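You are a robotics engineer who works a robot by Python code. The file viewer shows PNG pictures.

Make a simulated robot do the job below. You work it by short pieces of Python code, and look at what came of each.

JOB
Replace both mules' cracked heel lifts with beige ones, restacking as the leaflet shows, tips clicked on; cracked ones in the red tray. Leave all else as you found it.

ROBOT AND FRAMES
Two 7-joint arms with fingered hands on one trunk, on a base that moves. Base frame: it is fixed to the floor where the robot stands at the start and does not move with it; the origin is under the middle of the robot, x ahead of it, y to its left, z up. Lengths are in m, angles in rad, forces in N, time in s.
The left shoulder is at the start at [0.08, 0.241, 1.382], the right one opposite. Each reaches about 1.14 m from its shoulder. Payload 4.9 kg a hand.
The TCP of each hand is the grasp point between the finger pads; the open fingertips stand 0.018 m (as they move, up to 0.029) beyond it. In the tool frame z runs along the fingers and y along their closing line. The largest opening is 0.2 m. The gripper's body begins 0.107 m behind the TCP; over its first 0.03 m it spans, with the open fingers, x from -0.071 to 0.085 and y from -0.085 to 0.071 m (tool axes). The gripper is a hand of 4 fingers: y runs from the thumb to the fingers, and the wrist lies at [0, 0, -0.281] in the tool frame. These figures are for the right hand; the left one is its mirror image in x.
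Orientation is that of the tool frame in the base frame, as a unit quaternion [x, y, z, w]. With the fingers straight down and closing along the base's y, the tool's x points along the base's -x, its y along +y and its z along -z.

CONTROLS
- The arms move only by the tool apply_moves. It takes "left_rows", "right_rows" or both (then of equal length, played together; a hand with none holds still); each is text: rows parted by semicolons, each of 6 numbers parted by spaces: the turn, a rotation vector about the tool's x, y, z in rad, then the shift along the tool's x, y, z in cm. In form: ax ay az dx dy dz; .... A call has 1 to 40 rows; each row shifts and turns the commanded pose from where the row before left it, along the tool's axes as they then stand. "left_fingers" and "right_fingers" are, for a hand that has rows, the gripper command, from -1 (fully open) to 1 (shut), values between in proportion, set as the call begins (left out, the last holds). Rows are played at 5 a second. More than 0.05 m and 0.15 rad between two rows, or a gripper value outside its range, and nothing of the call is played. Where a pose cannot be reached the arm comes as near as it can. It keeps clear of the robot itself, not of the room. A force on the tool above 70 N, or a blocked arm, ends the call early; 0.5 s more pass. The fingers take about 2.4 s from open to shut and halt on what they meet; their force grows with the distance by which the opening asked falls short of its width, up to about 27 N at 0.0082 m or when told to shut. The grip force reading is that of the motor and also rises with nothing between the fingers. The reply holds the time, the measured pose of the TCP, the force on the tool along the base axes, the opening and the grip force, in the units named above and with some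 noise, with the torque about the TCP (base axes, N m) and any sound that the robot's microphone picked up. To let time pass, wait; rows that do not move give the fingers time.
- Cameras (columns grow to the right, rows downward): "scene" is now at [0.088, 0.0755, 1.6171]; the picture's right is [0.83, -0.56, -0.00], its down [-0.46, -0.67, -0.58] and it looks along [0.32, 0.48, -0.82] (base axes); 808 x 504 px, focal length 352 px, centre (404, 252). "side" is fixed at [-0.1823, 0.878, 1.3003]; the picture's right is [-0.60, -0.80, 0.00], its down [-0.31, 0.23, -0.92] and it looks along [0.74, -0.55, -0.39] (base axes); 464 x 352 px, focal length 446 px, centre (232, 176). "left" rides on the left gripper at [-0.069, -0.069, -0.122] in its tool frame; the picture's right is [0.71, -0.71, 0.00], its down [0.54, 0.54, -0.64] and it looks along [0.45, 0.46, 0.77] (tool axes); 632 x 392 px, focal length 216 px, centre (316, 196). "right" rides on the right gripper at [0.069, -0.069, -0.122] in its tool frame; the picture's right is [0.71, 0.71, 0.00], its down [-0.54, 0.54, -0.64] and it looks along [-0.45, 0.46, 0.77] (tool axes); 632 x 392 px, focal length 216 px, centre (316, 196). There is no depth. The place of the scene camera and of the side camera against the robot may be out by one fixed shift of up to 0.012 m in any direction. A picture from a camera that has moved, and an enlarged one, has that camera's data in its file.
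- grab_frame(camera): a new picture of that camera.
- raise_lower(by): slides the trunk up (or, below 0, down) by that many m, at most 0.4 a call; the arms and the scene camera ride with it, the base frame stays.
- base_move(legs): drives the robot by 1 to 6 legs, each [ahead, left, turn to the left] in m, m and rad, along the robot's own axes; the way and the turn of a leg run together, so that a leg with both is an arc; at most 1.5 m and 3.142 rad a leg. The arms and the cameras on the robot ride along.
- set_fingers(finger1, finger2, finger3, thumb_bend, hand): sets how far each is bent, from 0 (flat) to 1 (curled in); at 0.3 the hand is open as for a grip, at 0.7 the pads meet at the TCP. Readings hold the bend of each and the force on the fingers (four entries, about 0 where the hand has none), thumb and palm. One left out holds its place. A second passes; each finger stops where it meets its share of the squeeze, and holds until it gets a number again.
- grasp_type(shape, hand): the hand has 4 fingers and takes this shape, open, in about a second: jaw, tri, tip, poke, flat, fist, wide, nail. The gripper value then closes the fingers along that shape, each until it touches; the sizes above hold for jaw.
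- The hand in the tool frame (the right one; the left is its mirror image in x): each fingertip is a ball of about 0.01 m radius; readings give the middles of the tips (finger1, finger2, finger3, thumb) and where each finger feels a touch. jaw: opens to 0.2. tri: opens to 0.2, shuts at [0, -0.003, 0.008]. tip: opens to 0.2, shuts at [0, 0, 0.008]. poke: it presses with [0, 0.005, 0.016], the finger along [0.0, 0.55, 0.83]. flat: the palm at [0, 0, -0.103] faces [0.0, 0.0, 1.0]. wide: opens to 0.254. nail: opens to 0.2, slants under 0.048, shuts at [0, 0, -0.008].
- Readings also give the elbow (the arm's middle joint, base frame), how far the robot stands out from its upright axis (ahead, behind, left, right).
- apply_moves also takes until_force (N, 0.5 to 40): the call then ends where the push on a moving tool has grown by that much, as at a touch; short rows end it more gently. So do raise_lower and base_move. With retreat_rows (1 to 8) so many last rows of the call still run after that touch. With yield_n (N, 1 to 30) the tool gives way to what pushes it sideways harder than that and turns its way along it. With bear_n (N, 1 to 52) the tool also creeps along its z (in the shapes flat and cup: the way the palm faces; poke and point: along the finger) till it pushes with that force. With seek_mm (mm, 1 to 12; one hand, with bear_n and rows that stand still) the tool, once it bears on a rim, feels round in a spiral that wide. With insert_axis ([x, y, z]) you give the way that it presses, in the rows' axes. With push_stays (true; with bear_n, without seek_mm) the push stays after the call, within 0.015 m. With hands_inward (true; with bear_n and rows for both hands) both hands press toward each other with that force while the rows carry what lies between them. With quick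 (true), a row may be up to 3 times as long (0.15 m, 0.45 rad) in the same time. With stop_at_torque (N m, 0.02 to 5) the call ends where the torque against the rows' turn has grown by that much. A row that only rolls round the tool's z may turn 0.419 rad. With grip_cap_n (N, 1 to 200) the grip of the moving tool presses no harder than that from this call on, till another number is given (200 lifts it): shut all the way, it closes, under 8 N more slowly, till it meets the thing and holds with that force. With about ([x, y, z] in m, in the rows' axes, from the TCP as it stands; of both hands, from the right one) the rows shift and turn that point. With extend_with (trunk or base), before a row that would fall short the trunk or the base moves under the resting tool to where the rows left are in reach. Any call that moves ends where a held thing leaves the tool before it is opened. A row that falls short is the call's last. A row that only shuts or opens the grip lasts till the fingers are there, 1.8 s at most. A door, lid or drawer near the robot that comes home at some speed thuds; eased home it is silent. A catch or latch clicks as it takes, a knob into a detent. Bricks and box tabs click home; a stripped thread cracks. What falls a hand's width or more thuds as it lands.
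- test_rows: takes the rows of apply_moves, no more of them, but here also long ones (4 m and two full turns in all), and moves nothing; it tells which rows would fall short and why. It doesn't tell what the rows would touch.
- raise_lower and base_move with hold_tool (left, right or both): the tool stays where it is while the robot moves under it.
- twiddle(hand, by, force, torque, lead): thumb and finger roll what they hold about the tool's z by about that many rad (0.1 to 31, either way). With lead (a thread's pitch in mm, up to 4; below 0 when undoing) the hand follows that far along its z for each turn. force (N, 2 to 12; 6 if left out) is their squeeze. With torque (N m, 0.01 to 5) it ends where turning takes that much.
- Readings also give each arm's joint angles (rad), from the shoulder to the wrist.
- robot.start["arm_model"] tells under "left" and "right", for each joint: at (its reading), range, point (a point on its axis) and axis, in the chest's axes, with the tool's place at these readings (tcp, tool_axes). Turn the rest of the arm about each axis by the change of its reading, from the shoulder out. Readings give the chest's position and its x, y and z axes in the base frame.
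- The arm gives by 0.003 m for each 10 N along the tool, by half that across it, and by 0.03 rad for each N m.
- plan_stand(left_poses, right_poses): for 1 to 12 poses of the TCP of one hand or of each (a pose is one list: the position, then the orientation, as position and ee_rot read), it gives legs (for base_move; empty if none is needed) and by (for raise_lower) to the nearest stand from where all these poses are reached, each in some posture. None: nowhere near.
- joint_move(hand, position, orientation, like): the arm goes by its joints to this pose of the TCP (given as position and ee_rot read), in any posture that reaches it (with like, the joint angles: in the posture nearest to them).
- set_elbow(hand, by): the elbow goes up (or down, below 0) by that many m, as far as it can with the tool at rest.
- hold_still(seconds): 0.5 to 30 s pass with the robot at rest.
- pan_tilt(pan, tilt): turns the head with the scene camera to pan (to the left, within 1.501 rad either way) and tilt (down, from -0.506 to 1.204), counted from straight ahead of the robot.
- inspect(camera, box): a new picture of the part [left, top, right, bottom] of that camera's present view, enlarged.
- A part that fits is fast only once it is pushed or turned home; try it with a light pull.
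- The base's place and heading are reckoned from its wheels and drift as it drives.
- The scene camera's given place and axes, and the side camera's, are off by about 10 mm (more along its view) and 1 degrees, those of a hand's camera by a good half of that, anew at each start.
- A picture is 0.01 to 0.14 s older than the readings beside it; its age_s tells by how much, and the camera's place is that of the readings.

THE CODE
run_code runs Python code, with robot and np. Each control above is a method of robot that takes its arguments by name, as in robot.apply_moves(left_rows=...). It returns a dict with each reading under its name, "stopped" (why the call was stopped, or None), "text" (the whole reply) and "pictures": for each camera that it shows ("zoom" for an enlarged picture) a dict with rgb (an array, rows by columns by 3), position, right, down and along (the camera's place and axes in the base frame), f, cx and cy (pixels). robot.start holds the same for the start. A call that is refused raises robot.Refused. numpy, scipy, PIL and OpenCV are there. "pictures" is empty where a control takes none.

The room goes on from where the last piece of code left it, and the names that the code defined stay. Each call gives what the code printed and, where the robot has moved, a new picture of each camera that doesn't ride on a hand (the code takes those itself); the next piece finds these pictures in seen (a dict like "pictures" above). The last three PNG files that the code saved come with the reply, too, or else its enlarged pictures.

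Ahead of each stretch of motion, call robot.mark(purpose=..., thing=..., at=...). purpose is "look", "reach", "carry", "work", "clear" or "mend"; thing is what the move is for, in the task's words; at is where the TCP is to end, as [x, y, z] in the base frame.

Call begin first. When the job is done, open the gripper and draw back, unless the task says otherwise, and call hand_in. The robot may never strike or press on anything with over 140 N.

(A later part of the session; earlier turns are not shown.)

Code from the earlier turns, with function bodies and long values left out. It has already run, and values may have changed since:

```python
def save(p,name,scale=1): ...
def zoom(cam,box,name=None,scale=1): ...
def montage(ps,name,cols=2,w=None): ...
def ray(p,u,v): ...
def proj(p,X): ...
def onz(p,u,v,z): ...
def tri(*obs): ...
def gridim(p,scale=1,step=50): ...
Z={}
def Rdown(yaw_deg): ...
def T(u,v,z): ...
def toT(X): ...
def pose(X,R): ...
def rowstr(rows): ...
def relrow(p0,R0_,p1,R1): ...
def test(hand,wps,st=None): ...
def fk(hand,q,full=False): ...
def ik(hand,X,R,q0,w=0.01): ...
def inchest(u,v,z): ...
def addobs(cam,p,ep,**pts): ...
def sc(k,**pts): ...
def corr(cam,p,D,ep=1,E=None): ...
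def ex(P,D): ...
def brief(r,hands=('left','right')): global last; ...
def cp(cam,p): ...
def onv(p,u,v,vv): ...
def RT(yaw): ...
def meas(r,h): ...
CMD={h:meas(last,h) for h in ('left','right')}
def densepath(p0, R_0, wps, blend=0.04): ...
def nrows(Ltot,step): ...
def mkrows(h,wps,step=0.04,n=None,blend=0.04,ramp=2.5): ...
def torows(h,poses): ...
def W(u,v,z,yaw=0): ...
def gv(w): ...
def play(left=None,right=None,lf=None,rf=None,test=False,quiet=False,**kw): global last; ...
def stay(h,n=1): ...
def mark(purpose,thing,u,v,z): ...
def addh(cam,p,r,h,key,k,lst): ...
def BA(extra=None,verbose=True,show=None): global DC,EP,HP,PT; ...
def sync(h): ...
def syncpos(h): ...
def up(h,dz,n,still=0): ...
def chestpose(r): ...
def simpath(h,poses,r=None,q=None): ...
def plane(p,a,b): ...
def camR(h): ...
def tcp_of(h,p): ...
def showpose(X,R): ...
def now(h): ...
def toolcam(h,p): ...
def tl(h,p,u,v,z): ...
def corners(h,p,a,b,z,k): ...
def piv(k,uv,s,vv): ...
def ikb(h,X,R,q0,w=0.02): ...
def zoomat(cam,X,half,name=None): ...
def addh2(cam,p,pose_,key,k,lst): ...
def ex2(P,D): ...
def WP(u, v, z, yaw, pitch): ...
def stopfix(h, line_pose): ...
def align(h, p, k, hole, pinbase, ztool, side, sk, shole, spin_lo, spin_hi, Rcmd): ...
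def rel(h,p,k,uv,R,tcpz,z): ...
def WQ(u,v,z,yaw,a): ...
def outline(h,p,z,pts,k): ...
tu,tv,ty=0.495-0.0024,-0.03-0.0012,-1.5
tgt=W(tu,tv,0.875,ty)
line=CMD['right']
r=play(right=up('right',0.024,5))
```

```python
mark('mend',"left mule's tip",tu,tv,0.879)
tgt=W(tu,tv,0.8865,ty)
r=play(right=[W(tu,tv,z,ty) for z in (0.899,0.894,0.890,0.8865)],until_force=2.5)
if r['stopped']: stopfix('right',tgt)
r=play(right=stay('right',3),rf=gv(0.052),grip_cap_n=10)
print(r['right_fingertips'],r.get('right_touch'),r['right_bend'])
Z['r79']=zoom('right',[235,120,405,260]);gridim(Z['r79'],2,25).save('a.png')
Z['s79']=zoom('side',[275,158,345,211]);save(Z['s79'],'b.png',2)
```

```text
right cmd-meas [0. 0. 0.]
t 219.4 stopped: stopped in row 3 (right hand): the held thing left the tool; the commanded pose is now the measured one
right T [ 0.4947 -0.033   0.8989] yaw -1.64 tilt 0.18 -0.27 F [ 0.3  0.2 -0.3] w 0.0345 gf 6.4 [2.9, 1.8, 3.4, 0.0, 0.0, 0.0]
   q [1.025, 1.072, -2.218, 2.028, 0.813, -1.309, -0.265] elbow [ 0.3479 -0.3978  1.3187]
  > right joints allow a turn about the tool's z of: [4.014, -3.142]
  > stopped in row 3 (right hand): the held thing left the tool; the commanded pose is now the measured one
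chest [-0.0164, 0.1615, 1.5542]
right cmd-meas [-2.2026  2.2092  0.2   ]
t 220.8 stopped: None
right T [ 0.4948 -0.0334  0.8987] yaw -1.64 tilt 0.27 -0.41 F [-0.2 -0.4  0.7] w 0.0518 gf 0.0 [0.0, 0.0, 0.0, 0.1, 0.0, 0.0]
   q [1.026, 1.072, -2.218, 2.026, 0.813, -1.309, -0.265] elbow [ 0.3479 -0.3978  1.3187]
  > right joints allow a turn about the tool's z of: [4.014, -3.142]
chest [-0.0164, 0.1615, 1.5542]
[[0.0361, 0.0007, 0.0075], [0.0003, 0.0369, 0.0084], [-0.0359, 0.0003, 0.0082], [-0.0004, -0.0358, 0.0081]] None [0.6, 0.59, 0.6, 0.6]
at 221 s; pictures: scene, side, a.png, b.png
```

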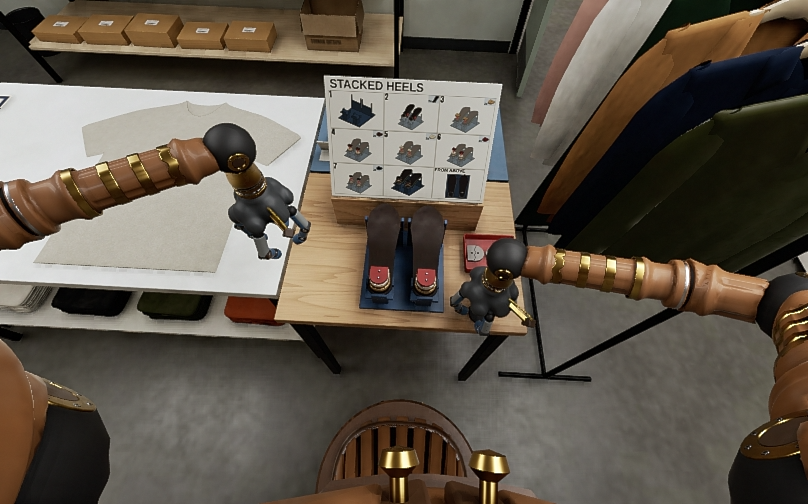

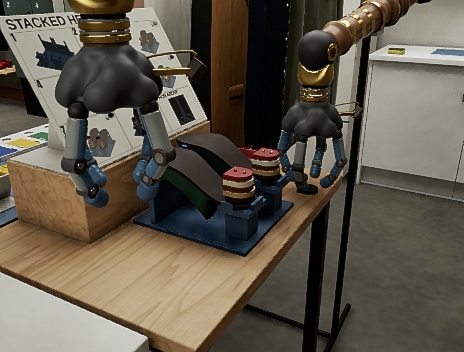

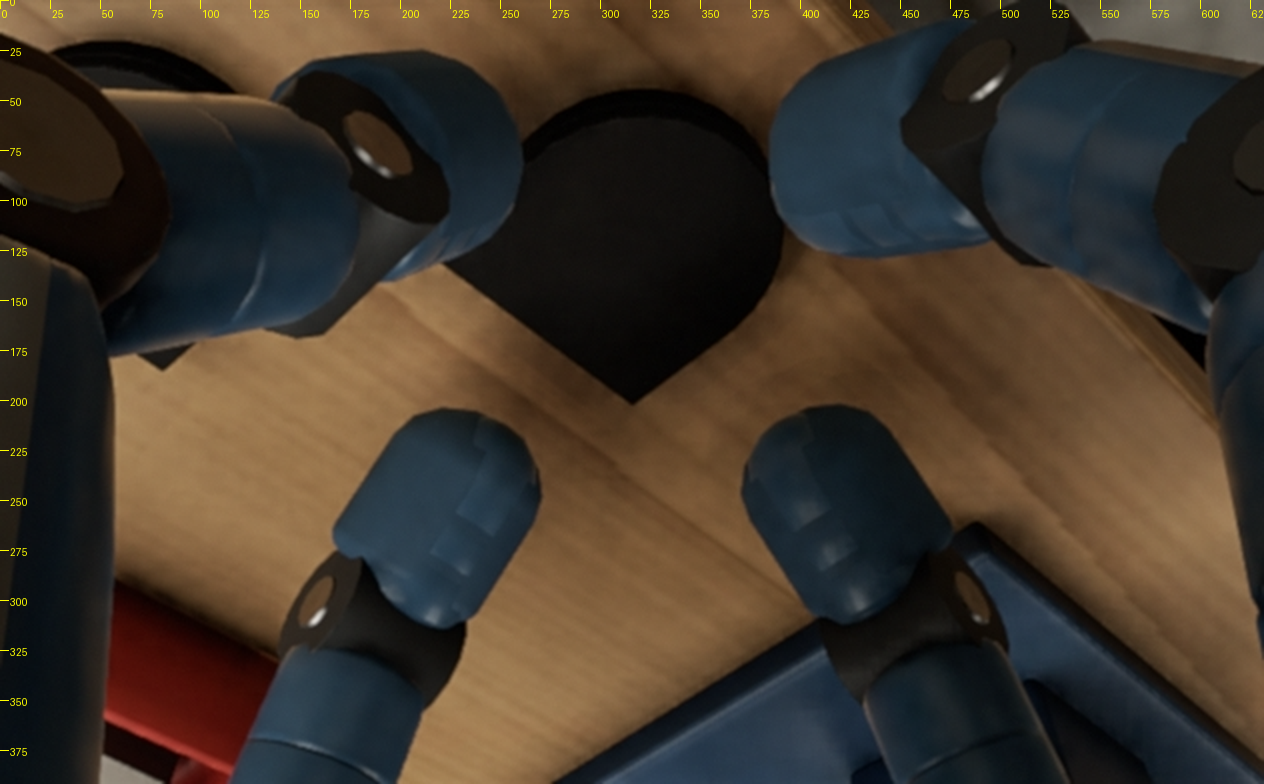

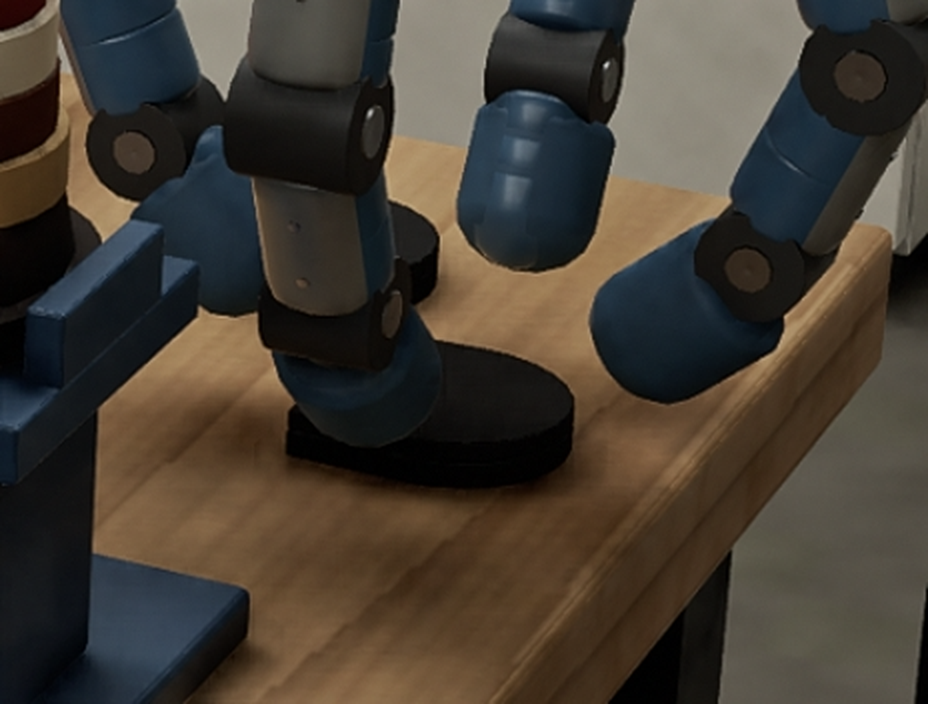

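```python
X,R=now('right')
zt=0.8987-0.8688
print(outline('right',Z['r79'],zt,[(445,266),(632,405),(524,166),(640,116),(745,155),(783,240),(752,315)],2).round(1))
corners('right',Z['r79'],(445,266),(632,405),zt,2)
print(outline('right',Z['r77'],0.0107,[(436,340),(637,491)],2).round(1))
```

```text
right now T [ 0.4957 -0.0325  0.897 ] yaw -1.64  z-axis(u,v) deg -0.28 -0.28 | cmd-now mm [-3.0734  1.2551  1.8731]
[[-20.7 -18.7]
 [-19.8  20.7]
 [  0.1 -21.5]
 [ 17.  -15.3]
 [ 23.3  -0.6]
 [ 18.1  13.9]
 [  6.   21. ]]
mid [-20.22   1.    29.9 ] len 39.31 ang 88.72
[[-19.9 -18.4]
 [-20.4  21.9]]
at 221 s; pictures: none, as the robot has not moved
```

```python
ty=-0.2
tgt=W(tu,tv,0.875,ty)
r=play(right=mkrows('right',[tgt],step=0.005),until_force=3,grip_cap_n=27)
if r['stopped']: stopfix('right',tgt)
r=robot.set_fingers(finger1=0.74,finger2=0.74,finger3=0.74,thumb_bend=0.74,hand='right');brief(r,['right'])
print(r['right_fingertips'],r.get('right_touch'),r['right_bend'])
Z['r80']=zoom('right',[235,120,405,260]);gridim(Z['r80'],2,25).save('a.png')
Z['s80']=zoom('side',[275,158,345,211]);save(Z['s80'],'b.png',2)
```

```text
right cmd-meas [0. 0. 0.]
t 222.7 stopped: stopped in row 7 (right hand): the force on the tool changed by as much as was asked; the commanded pose now lies on the row's line, as far along as the tool got
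right T [ 0.4961 -0.0338  0.881 ] yaw -0.58 tilt 0.35 -0.54 F [ 1.1 -0.3  0.6] w 0.0519 gf 0.0 [0.0, 0.7, 0.0, 0.0, 0.1, 0.0]
   q [1.018, 1.056, -2.236, 1.988, 0.801, -1.281, -0.29] elbow [ 0.3527 -0.3943  1.3101]
  > right joints allow a turn about the tool's z of: [4.014, -3.142]
  > stopped in row 7 (right hand): the force on the tool changed by as much as was asked; the commanded pose now lies on the row's line, as far along as the tool got
chest [-0.0161, 0.1615, 1.5542]
t 223.9 stopped: None
right T [ 0.4952 -0.0352  0.8861] yaw -0.58 tilt 0.33 -0.66 F [-1.5 -5.8 17.2] w 0.0227 gf 18.5 [5.4, 11.4, 5.0, 0.1, 15.4, 0.0]
   q [1.018, 1.063, -2.231, 1.997, 0.808, -1.29, -0.29] elbow [ 0.3517 -0.3947  1.3128]
chest [-0.0175, 0.1603, 1.5533]
[[0.0289, 0.0013, 0.0126], [-0.0004, 0.0334, 0.014], [-0.0288, 0.0011, 0.0135], [-0.0001, -0.0228, 0.0142]] [[0.0221, 0.0016, 0.0169], [-0.0008, 0.0276, 0.0192], [-0.0215, 0.0013, 0.0158], [0.0001, -0.0171, 0.0169]] [0.61, 0.59, 0.61, 0.7]
at 224 s; pictures: scene, side, a.png, b.png
```

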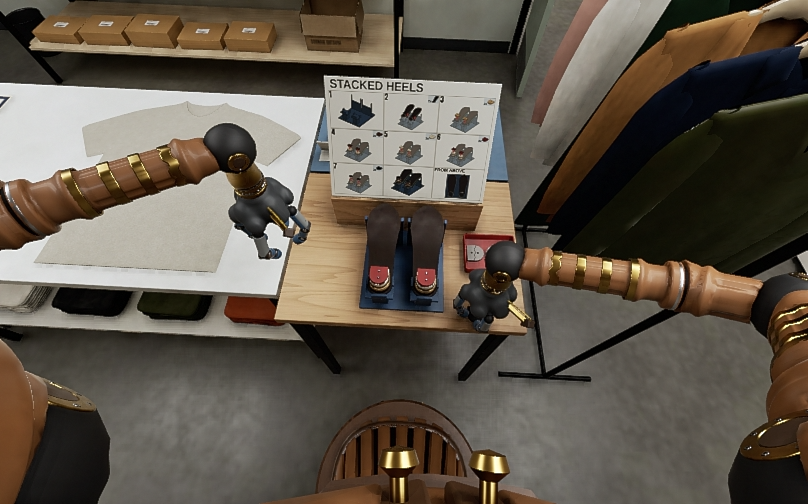

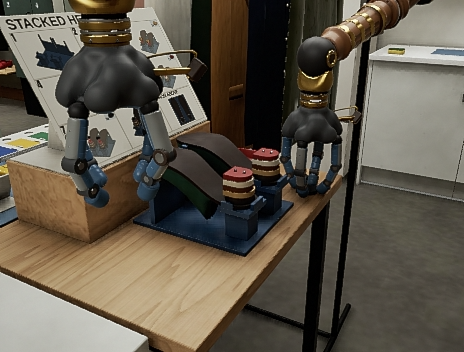

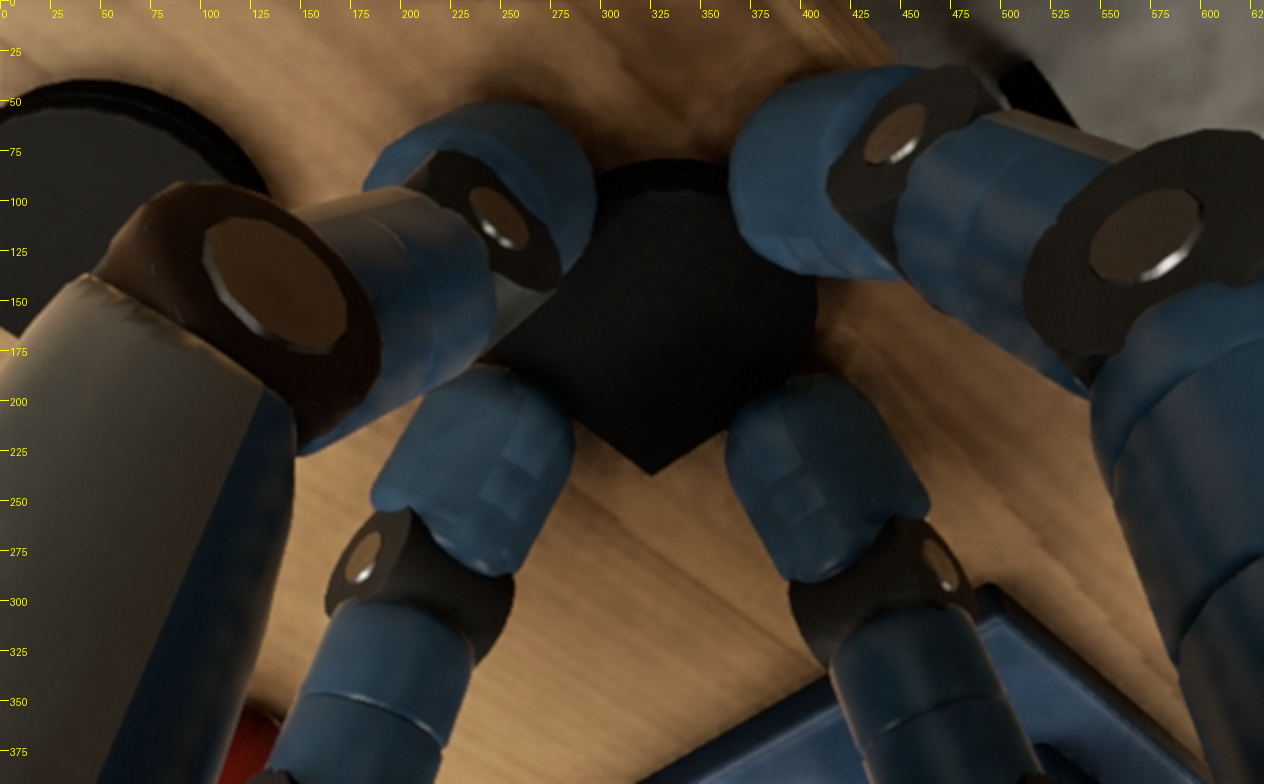

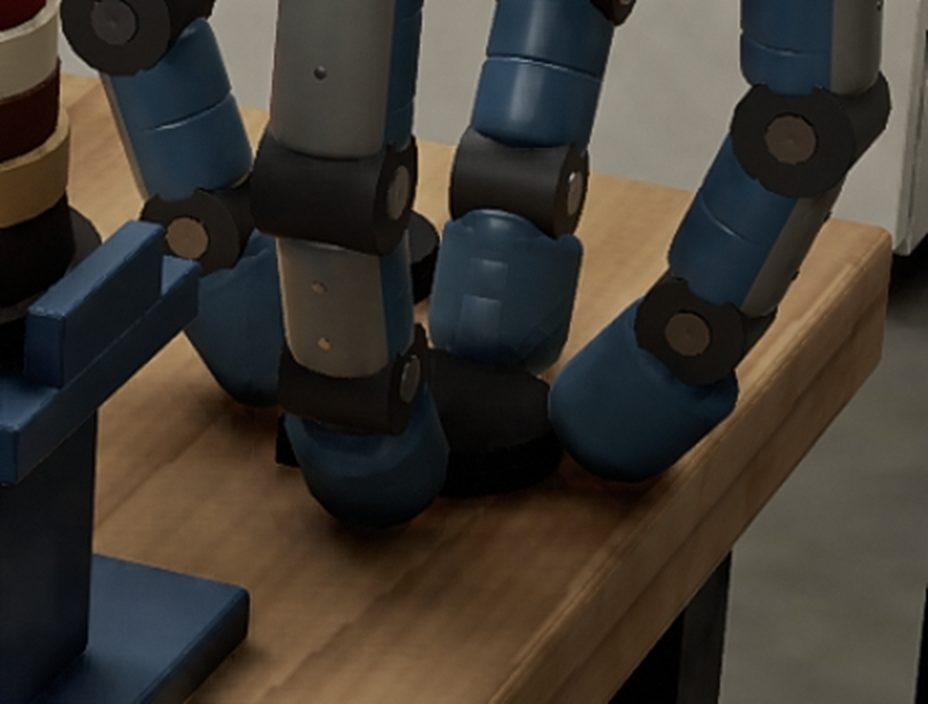

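```python
mark('carry',"left mule's tip",0.536,0.226,1.03)
r=play(right=up('right',0.014,6))
print(r['right_fingertips'],r.get('right_touch'),r['right_bend'])
Z['r81']=zoom('right',[235,120,405,260]);gridim(Z['r81'],2,25).save('a.png')
Z['s81']=zoom('side',[275,158,345,211]);save(Z['s81'],'b.png',2)
```

```text
right cmd-meas [0. 0. 0.]
t 225.9 stopped: stopped in row 6 (right hand): the held thing left the tool; the commanded pose is now the measured one
right T [ 0.4962 -0.0339  0.8945] yaw -0.70 tilt 0.35 -0.54 F [-0.9 -0.3  0.3] w 0.0033 gf 0.0 [0.0, 0.0, 0.0, 0.0, 0.0, 0.0]
   q [1.019, 1.07, -2.222, 2.018, 0.815, -1.302, -0.281] elbow [ 0.3515 -0.3956  1.315 ]
  > right joints allow a turn about the tool's z of: [4.014, -3.142]
  > stopped in row 6 (right hand): the held thing left the tool; the commanded pose is now the measured one
chest [-0.0156, 0.1605, 1.5533]
[[0.0186, -0.002, 0.0101], [-0.0037, 0.0216, 0.0119], [-0.0171, -0.0042, 0.0104], [-0.0003, -0.0002, 0.0061]] None [0.66, 0.63, 0.66, 0.87]
at 226 s; pictures: scene, side, a.png, b.png
```

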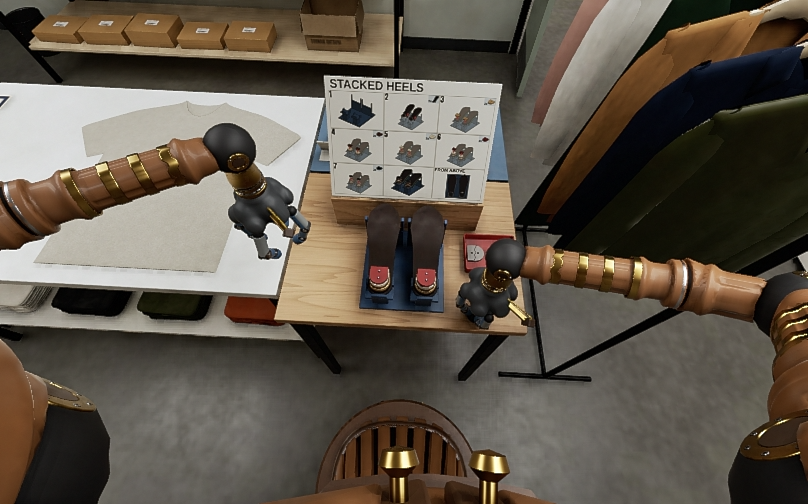

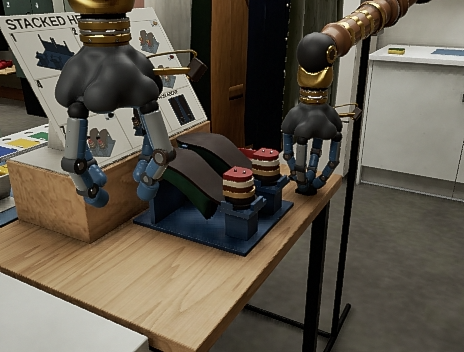

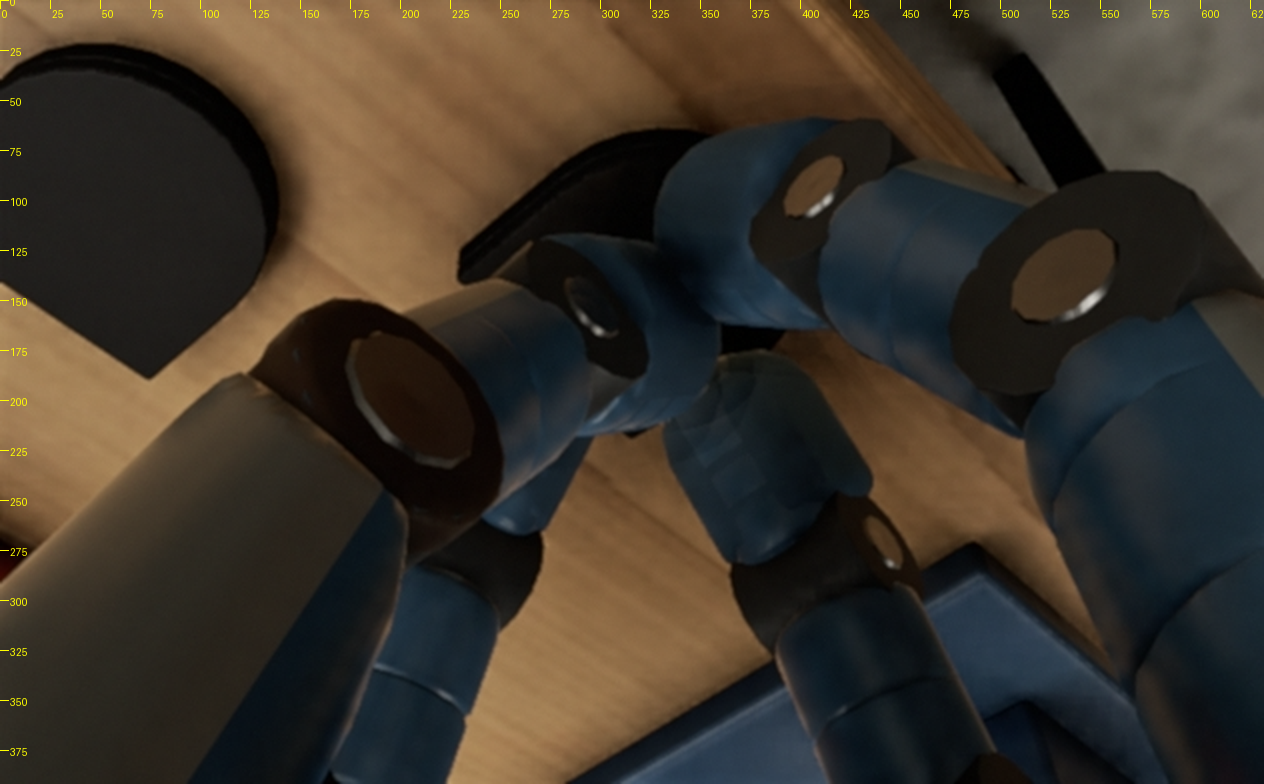

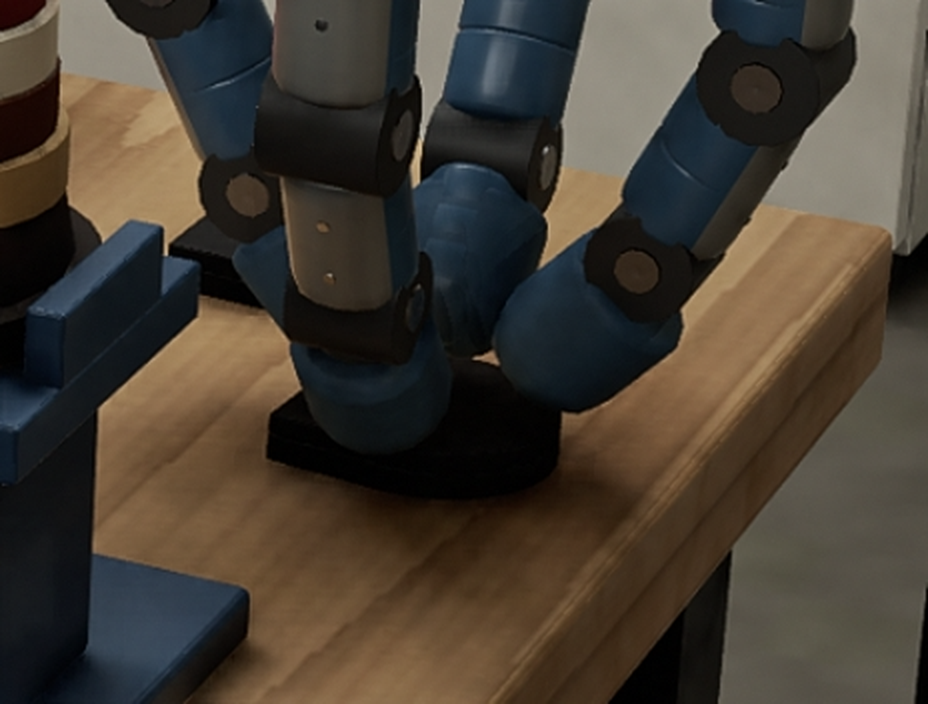

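```python
mark('mend',"right mule's tip",0.5385,-0.0945,0.882)
r=play(right=mkrows('right',[W(0.497,-0.036,0.918,0),W(0.5385,-0.0945,0.928,0)],step=0.025,blend=0.015))
r=robot.grasp_type(shape='nail',hand='right');brief(r,['right'])
print(r['right_fingertips'],r.get('right_touch'),r['right_bend'])
Z['r82']=zoom('right',[235,90,405,230]);gridim(Z['r82'],2,25).save('a.png')
Z['s82']=zoom('side',[240,80,400,201]);save(Z['s82'],'b.png',2)
```

```text
right cmd-meas [ 1.0982 -1.1139  2.3   ]
t 227.5 stopped: None
right T [ 0.5374 -0.0934  0.9257] yaw -0.11 tilt 0.02 0.11 F [0.1 0.9 0.2] w 0.0035 gf 0.2 [0.0, 0.1, 0.1, 0.0, 0.0, 0.1]
   q [1.089, 1.175, -2.164, 2.004, 0.932, -1.255, -0.429] elbow [ 0.3413 -0.432   1.3602]
  > right joints allow a turn about the tool's z of: [4.363, -2.967]
chest [-0.0153, 0.1603, 1.5533]
t 228.4 stopped: None
right T [ 0.5374 -0.0934  0.9257] yaw -0.23 tilt 0.25 0.06 F [0.2 0.8 0.1] w 0.1902 gf 0.0 [0.1, 0.1, 0.0, 0.0, 0.1, 0.1]
   q [1.089, 1.175, -2.166, 2.004, 0.93, -1.257, -0.428] elbow [ 0.3413 -0.432   1.3602]
chest [-0.0153, 0.1603, 1.5533]
[[0.1377, 0.0001, -0.0062], [-0.0001, 0.1087, 0.0096], [-0.1382, -0.0001, -0.0069], [0.0008, -0.1063, 0.0099]] None [0.11, 0.31, 0.08, 0.32]
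at 229 s; pictures: scene, side, a.png, b.png
```

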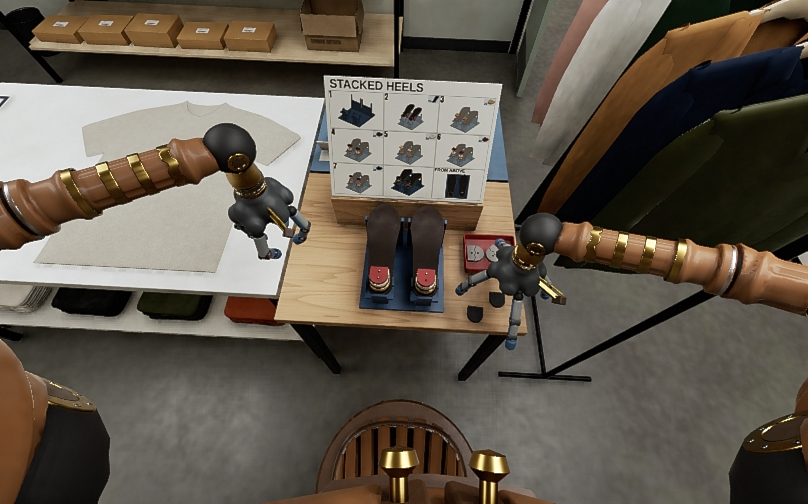

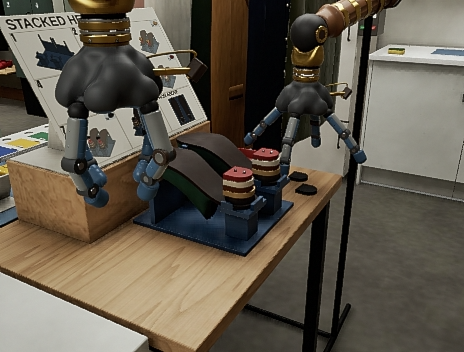

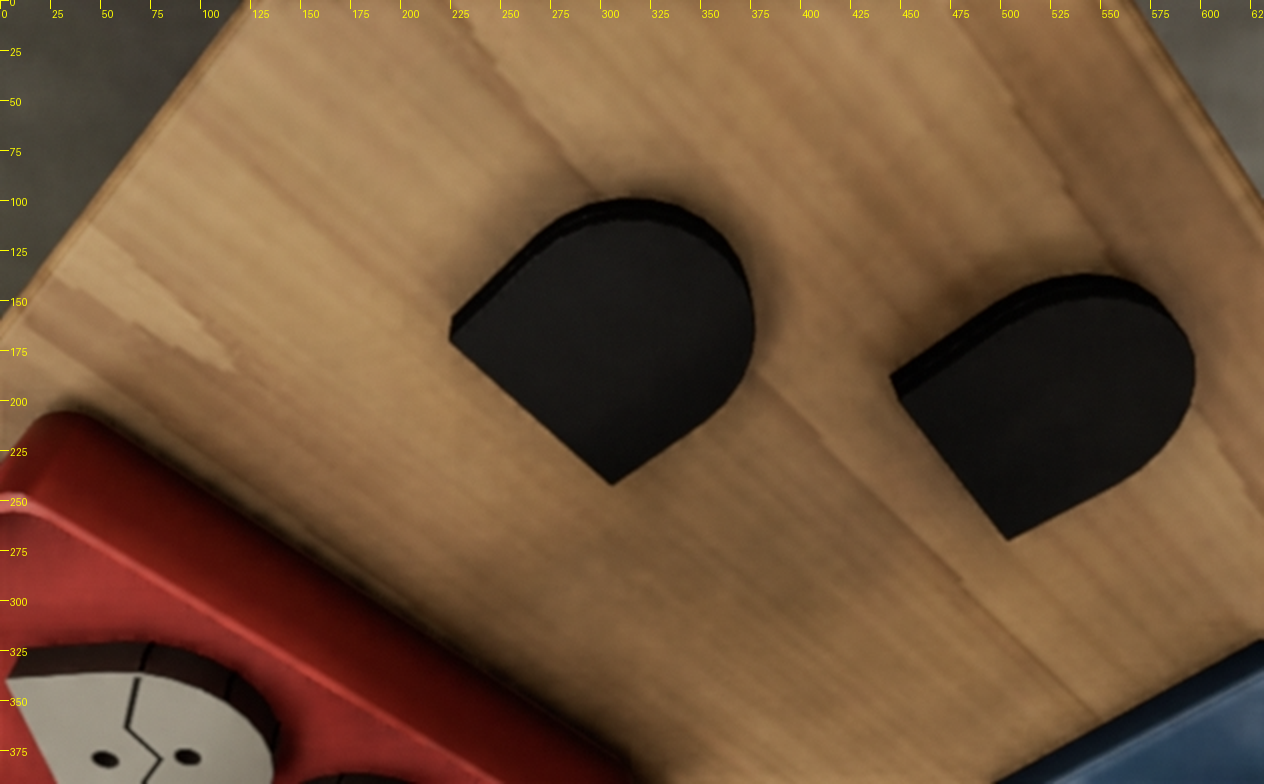

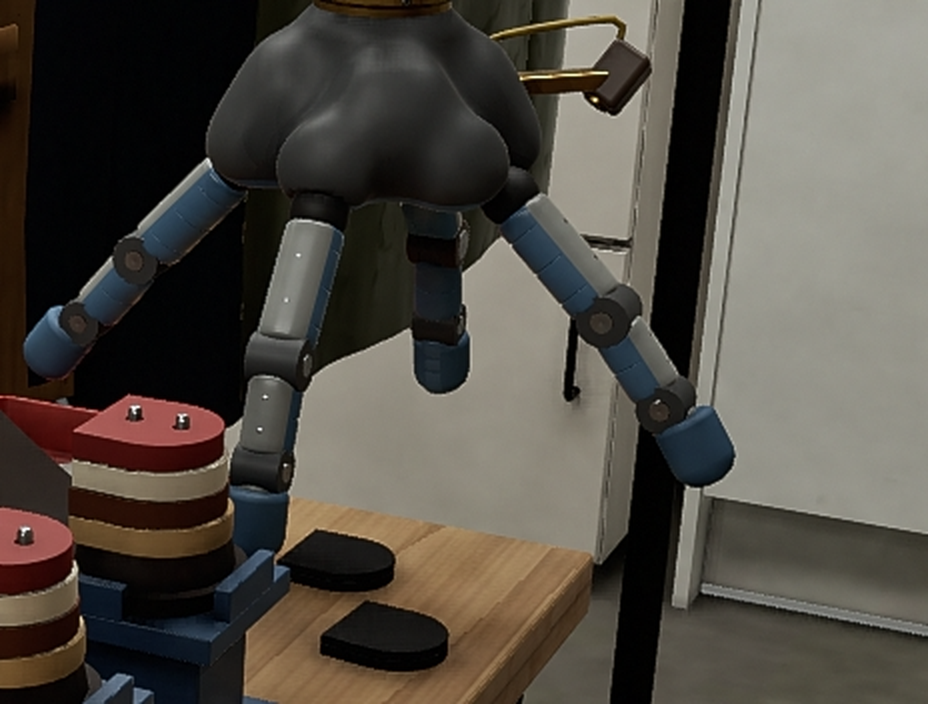

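```python
X,R=now('right')
zt=0.9257-0.8688
print(outline('right',Z['r82'],zt,[(449,340),(612,485),(545,250),(635,220),(720,250),(755,330),(720,408)],2).round(1))
corners('right',Z['r82'],(449,340),(612,485),zt,2)
corners('right',Z['r82'],(900,402),(1008,540),zt,2)
p=zoom('side',[130,120,290,240]);Z['s83']=p;save(p,'a.png',2.5)
p=zoom('scene',[350,195,460,315]);Z['c83']=p;save(p,'b.png',2)
p=zoom('right',[0,0,632,392]);Z['r83']=p;save(p,'c.png',2)
```

```text
right now T [ 0.5395 -0.0935  0.9249] yaw -0.16  z-axis(u,v) deg -0.11 0.12 | cmd-now mm [-1.0047 -1.0127  3.0779]
[[-21.3 -20.8]
 [-23.   19.3]
 [  1.6 -20.3]
 [ 15.1 -13.7]
 [ 21.2  -0.6]
 [ 15.9  14. ]
 [  1.8  21.1]]
mid [-22.17  -0.74  56.9 ] len 40.20 ang 92.45
mid [22.76 61.98 56.9 ] len 39.42 ang 95.38
at 229 s; pictures: a.png, b.png, c.png
```

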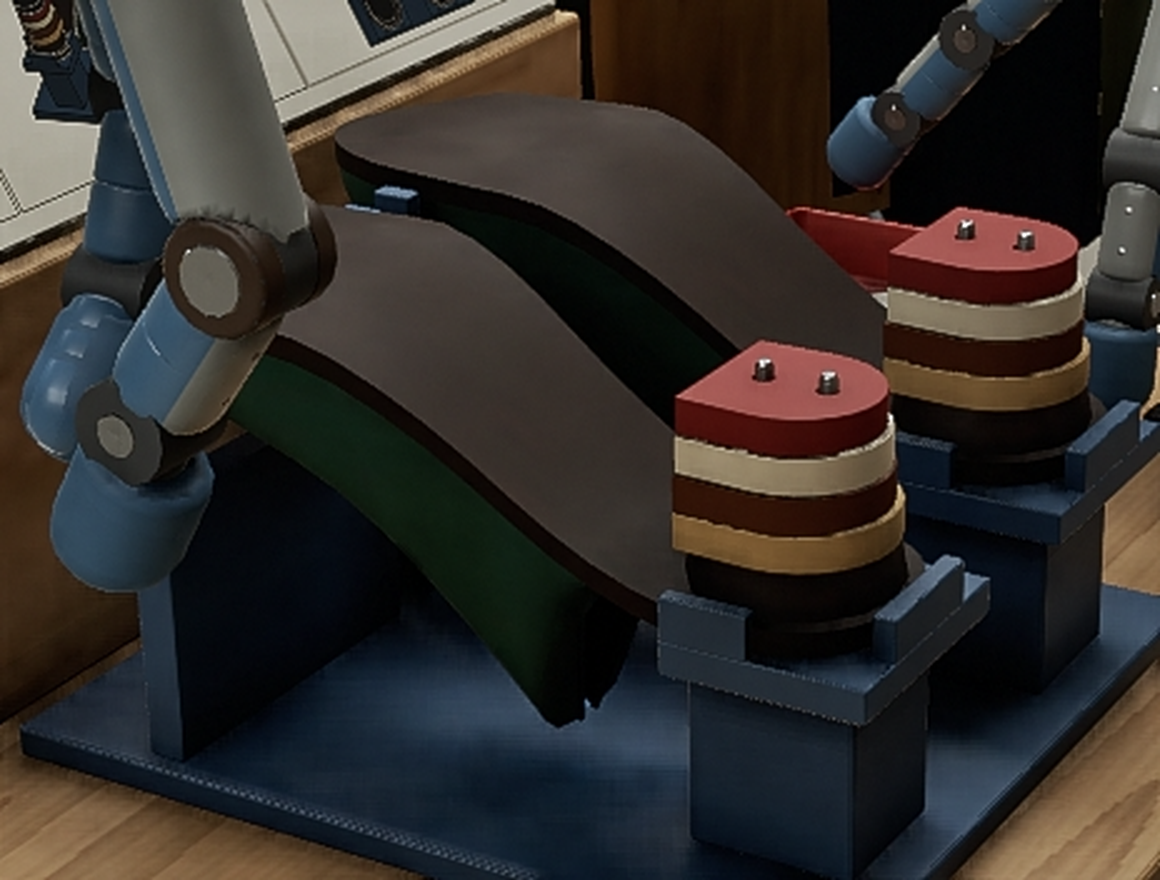

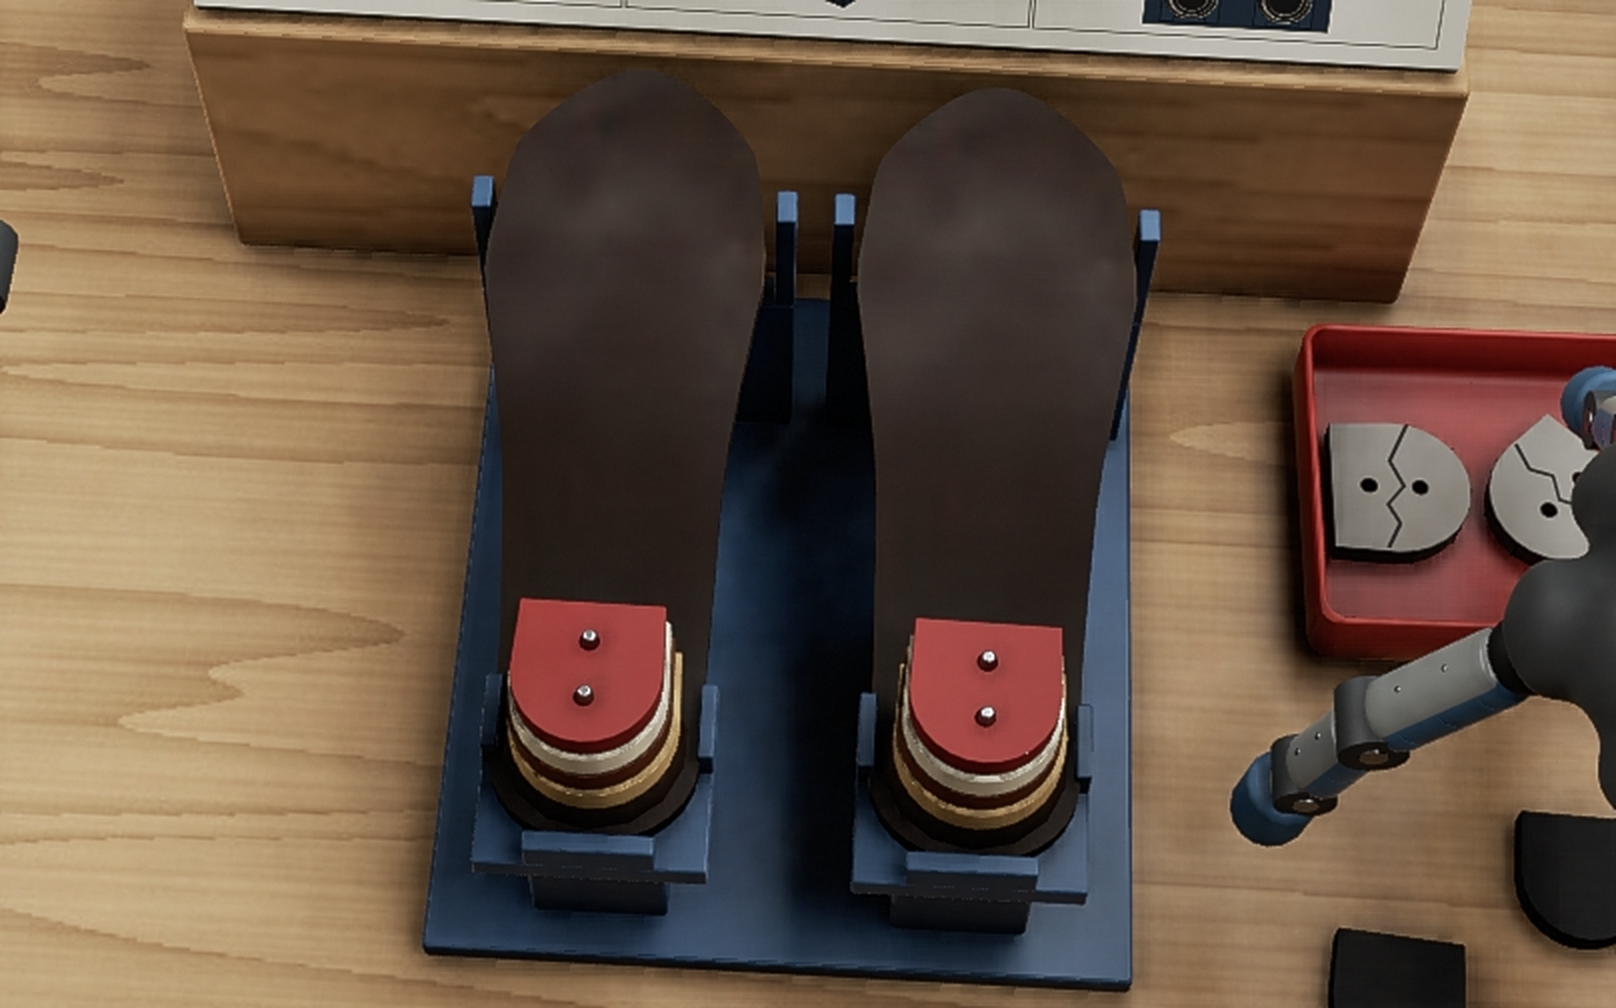

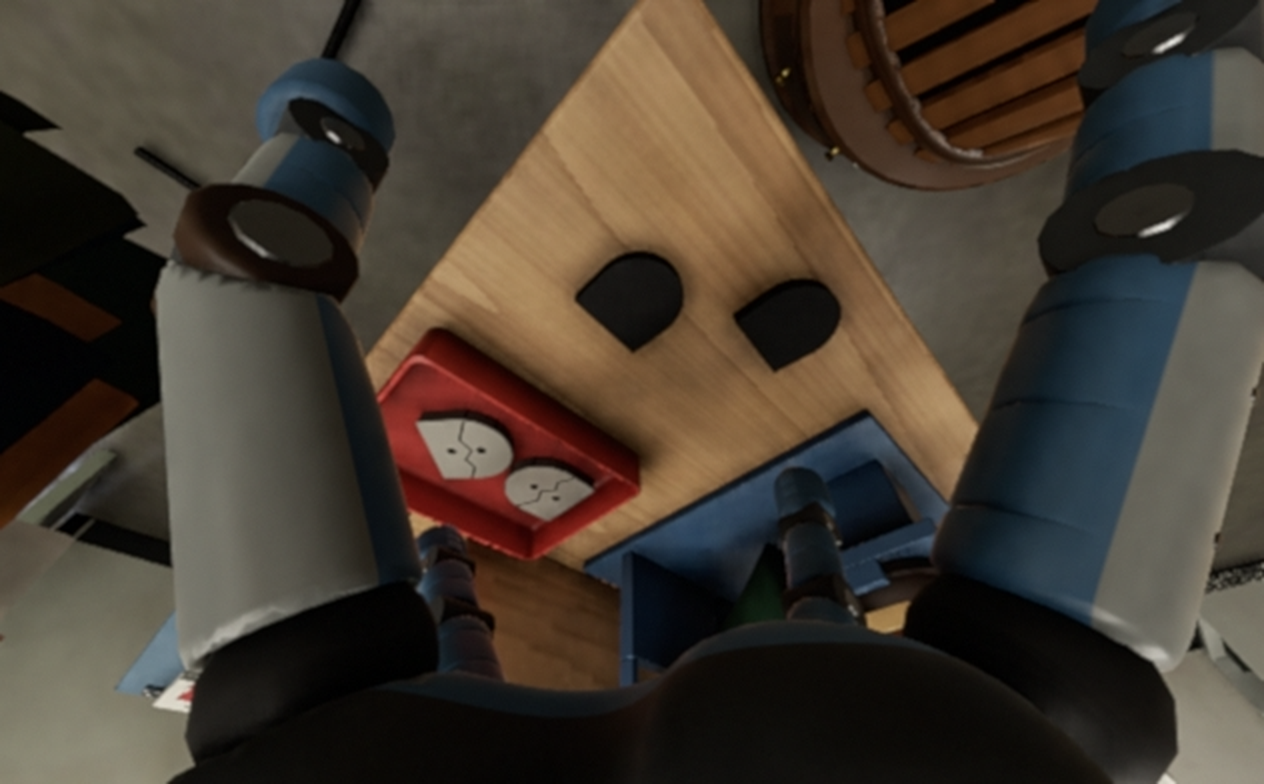

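```python
qs=cp('side',Z['s83']);qc=cp('scene',Z['c83'])
X,res=tri((qs,396/2.5,192/2.5),(qc,845/2,202/2));print('post top',toT(X).round(4),res)
X,res=tri((qs,1025/2.5,233/2.5),(qc,988/2,711/2));print('pin top',toT(X).round(4),res)
for pt in [(440,185),(490,194),(540,207),(600,243),(660,290)]:
    print(pt,[toT(onv(qs,pt[0]/2.5,pt[1]/2.5,v)).round(4) for v in (0.150,0.155)])
for pt in [(620,100),(670,115),(730,155)]:
    print(pt,[toT(onv(qs,pt[0]/2.5,pt[1]/2.5,v)).round(4) for v in (0.068,0.073)])
print(robot.start['text'][:0] if False else '')
print(now('right'))
```

```text
post top [0.7081 0.1579 0.996 ] [0.0019, 0.0019]
pin top [0.532  0.1094 0.9974] [0.0011, 0.0011]
(440, 185) [array([ 0.6956, -0.1535,  0.9966]), array([ 0.6945, -0.1475,  0.9987])]
(490, 194) [array([ 0.6801, -0.1464,  0.9967]), array([ 0.6792, -0.1405,  0.9987])]
(540, 207) [array([ 0.6649, -0.1394,  0.9955]), array([ 0.6641, -0.1336,  0.9976])]
(600, 243) [array([ 0.647 , -0.1313,  0.988 ]), array([ 0.6464, -0.1255,  0.9902])]
(660, 290) [array([ 0.6295, -0.1232,  0.9774]), array([ 0.6289, -0.1175,  0.9796])]
(620, 100) [array([ 0.6507, -0.2231,  1.001 ]), array([ 0.65  , -0.2173,  1.0029])]
(670, 115) [array([ 0.6347, -0.2158,  0.9989]), array([ 0.6341, -0.21  ,  1.0007])]
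(730, 155) [array([ 0.6158, -0.2072,  0.9893]), array([ 0.6154, -0.2015,  0.9913])]

right now T [ 0.5395 -0.0935  0.9249] yaw -0.16  z-axis(u,v) deg -0.11 0.12 | cmd-now mm [-1.0047 -1.0127  3.0779]
(array([0.5295, 0.1396, 0.9249]), Rotation.from_matrix(array([[-0.9104, -0.4138, -0.0026],
                            [-0.4138,  0.9104,  0.0012],
                            [ 0.0018,  0.0022, -1.    ]])))
at 229 s; pictures: none, as the robot has not moved
```

```python
mark('reach',"right mule's tip",0.5425,-0.095,0.879)
ru,rv,ry,rp=0.5385+0.004,-0.0945-0.0008,-2.1,-3
rows=mkrows('right',[WP(ru,rv,0.887,ry,rp)],n=9)
r=play(right=rows,rf=gv(0.048),grip_cap_n=10,until_force=3)
print(r['right_fingertips'],r.get('right_touch'),r['right_bend'],r['right_shape'])
Z['r84']=zoom('right',[235,110,405,250]);gridim(Z['r84'],2,25).save('a.png')
Z['s84']=zoom('side',[262,145,332,198]);save(Z['s84'],'b.png',2)
```

```text
right cmd-meas [ 0.5846 -1.2489  0.489 ]
t 230.8 stopped: None
right T [ 0.5415 -0.0941  0.8945] yaw -1.84 tilt -2.65 1.35 F [0.2 0.2 0.6] w 0.0615 gf 0.0 [0.0, 0.0, 0.1, 0.0, 0.0, 0.0]
   q [1.105, 1.126, -2.208, 1.963, 0.827, -1.208, -0.393] elbow [ 0.3342 -0.4249  1.3406]
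  > right joints allow a turn about the tool's z of: [4.189, -2.967]
chest [-0.0153, 0.1603, 1.5533]
[[0.1463, -0.0005, -0.0124], [-0.0003, 0.0351, -0.005], [-0.1461, 0.0002, -0.0128], [-0.0006, -0.0467, 0.0065]] None [0.0, 0.63, 0.0, 0.54] nail
at 231 s; pictures: scene, side, a.png, b.png
```

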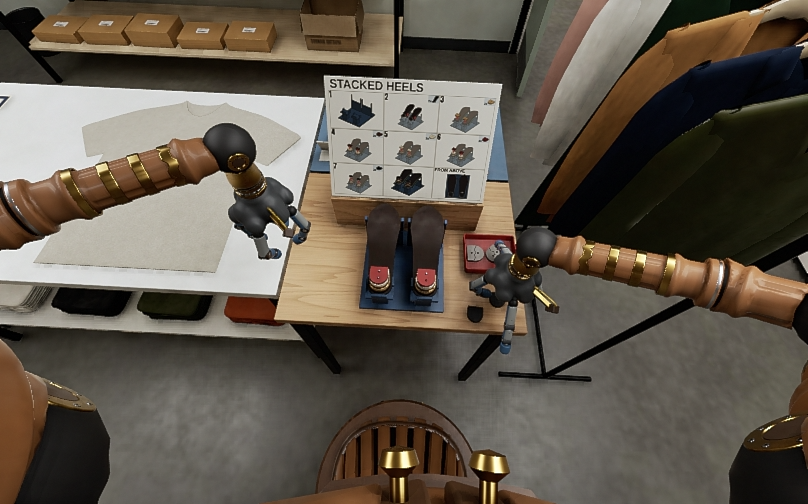

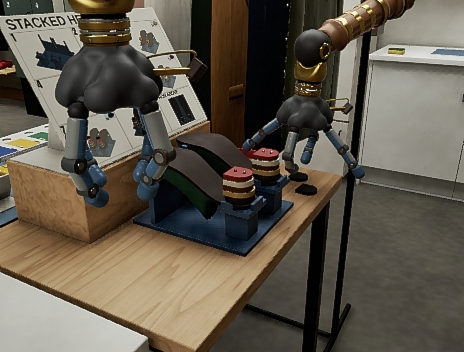

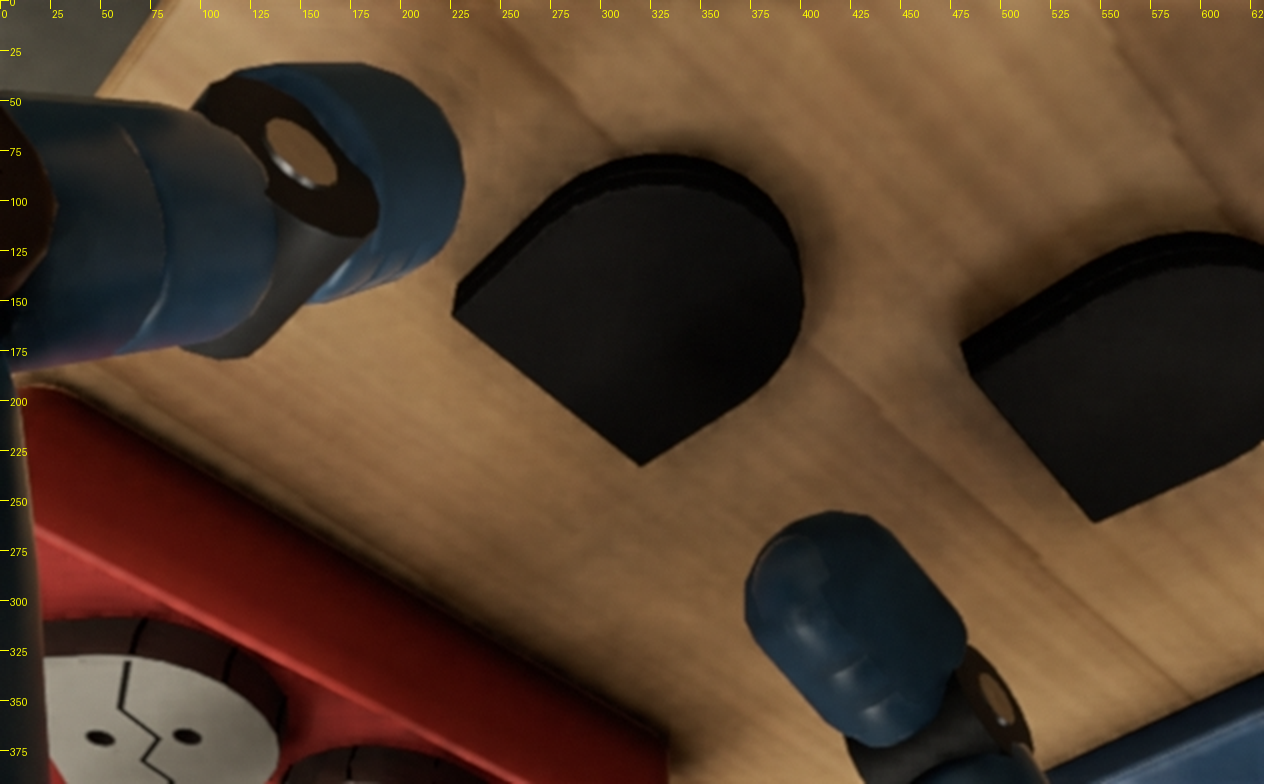

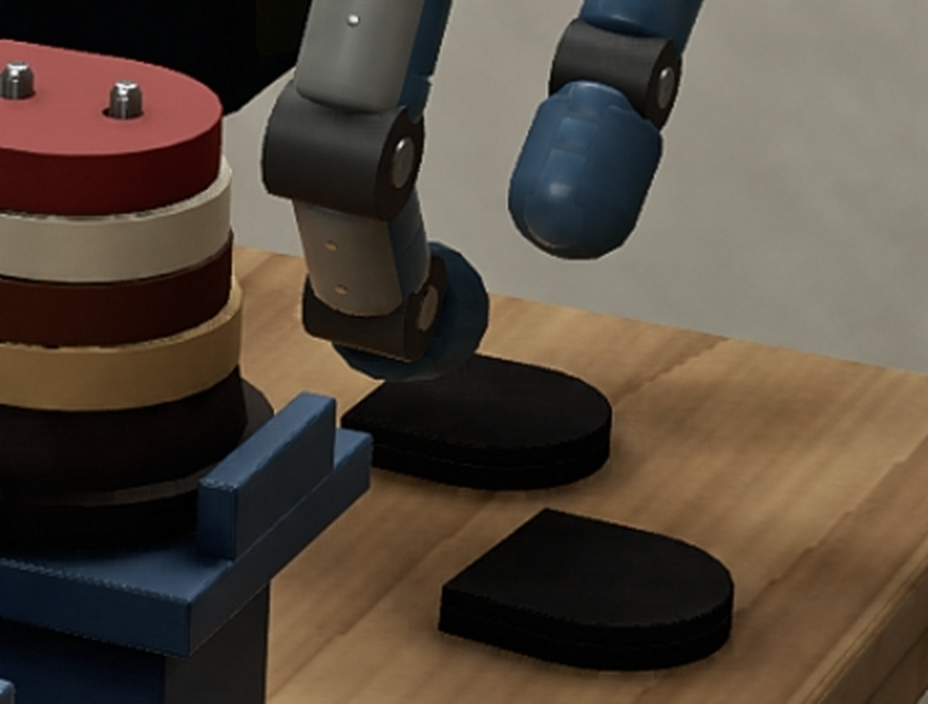

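```python
r=robot.hold_still(seconds=0.5);brief(r,['right'])
print(r['right_fingertips'],r.get('right_touch'),r['right_bend'],r['right_shape'])
Z['r85']=zoom('right',[235,110,405,250]);gridim(Z['r85'],2,25).save('a.png')
Z['s85']=zoom('side',[262,145,332,198]);save(Z['s85'],'b.png',2)
```

```text
t 231.7 stopped: None
right T [ 0.5415 -0.0941  0.8945] yaw -1.84 tilt -2.67 1.24 F [-0.1  0.8 -0.1] w 0.0485 gf 0.1 [0.0, 0.0, 0.0, 0.0, 0.1, 0.0]
   q [1.105, 1.126, -2.208, 1.963, 0.826, -1.208, -0.393] elbow [ 0.3342 -0.4249  1.3406]
chest [-0.0153, 0.1603, 1.5533]
[[0.1462, -0.0001, -0.0136], [0.0001, 0.0324, -0.0075], [-0.1461, 0.0002, -0.0128], [0.0002, -0.0347, -0.0051]] None [0.0, 0.66, 0.0, 0.55] nail
at 232 s; pictures: scene, side, a.png, b.png
```

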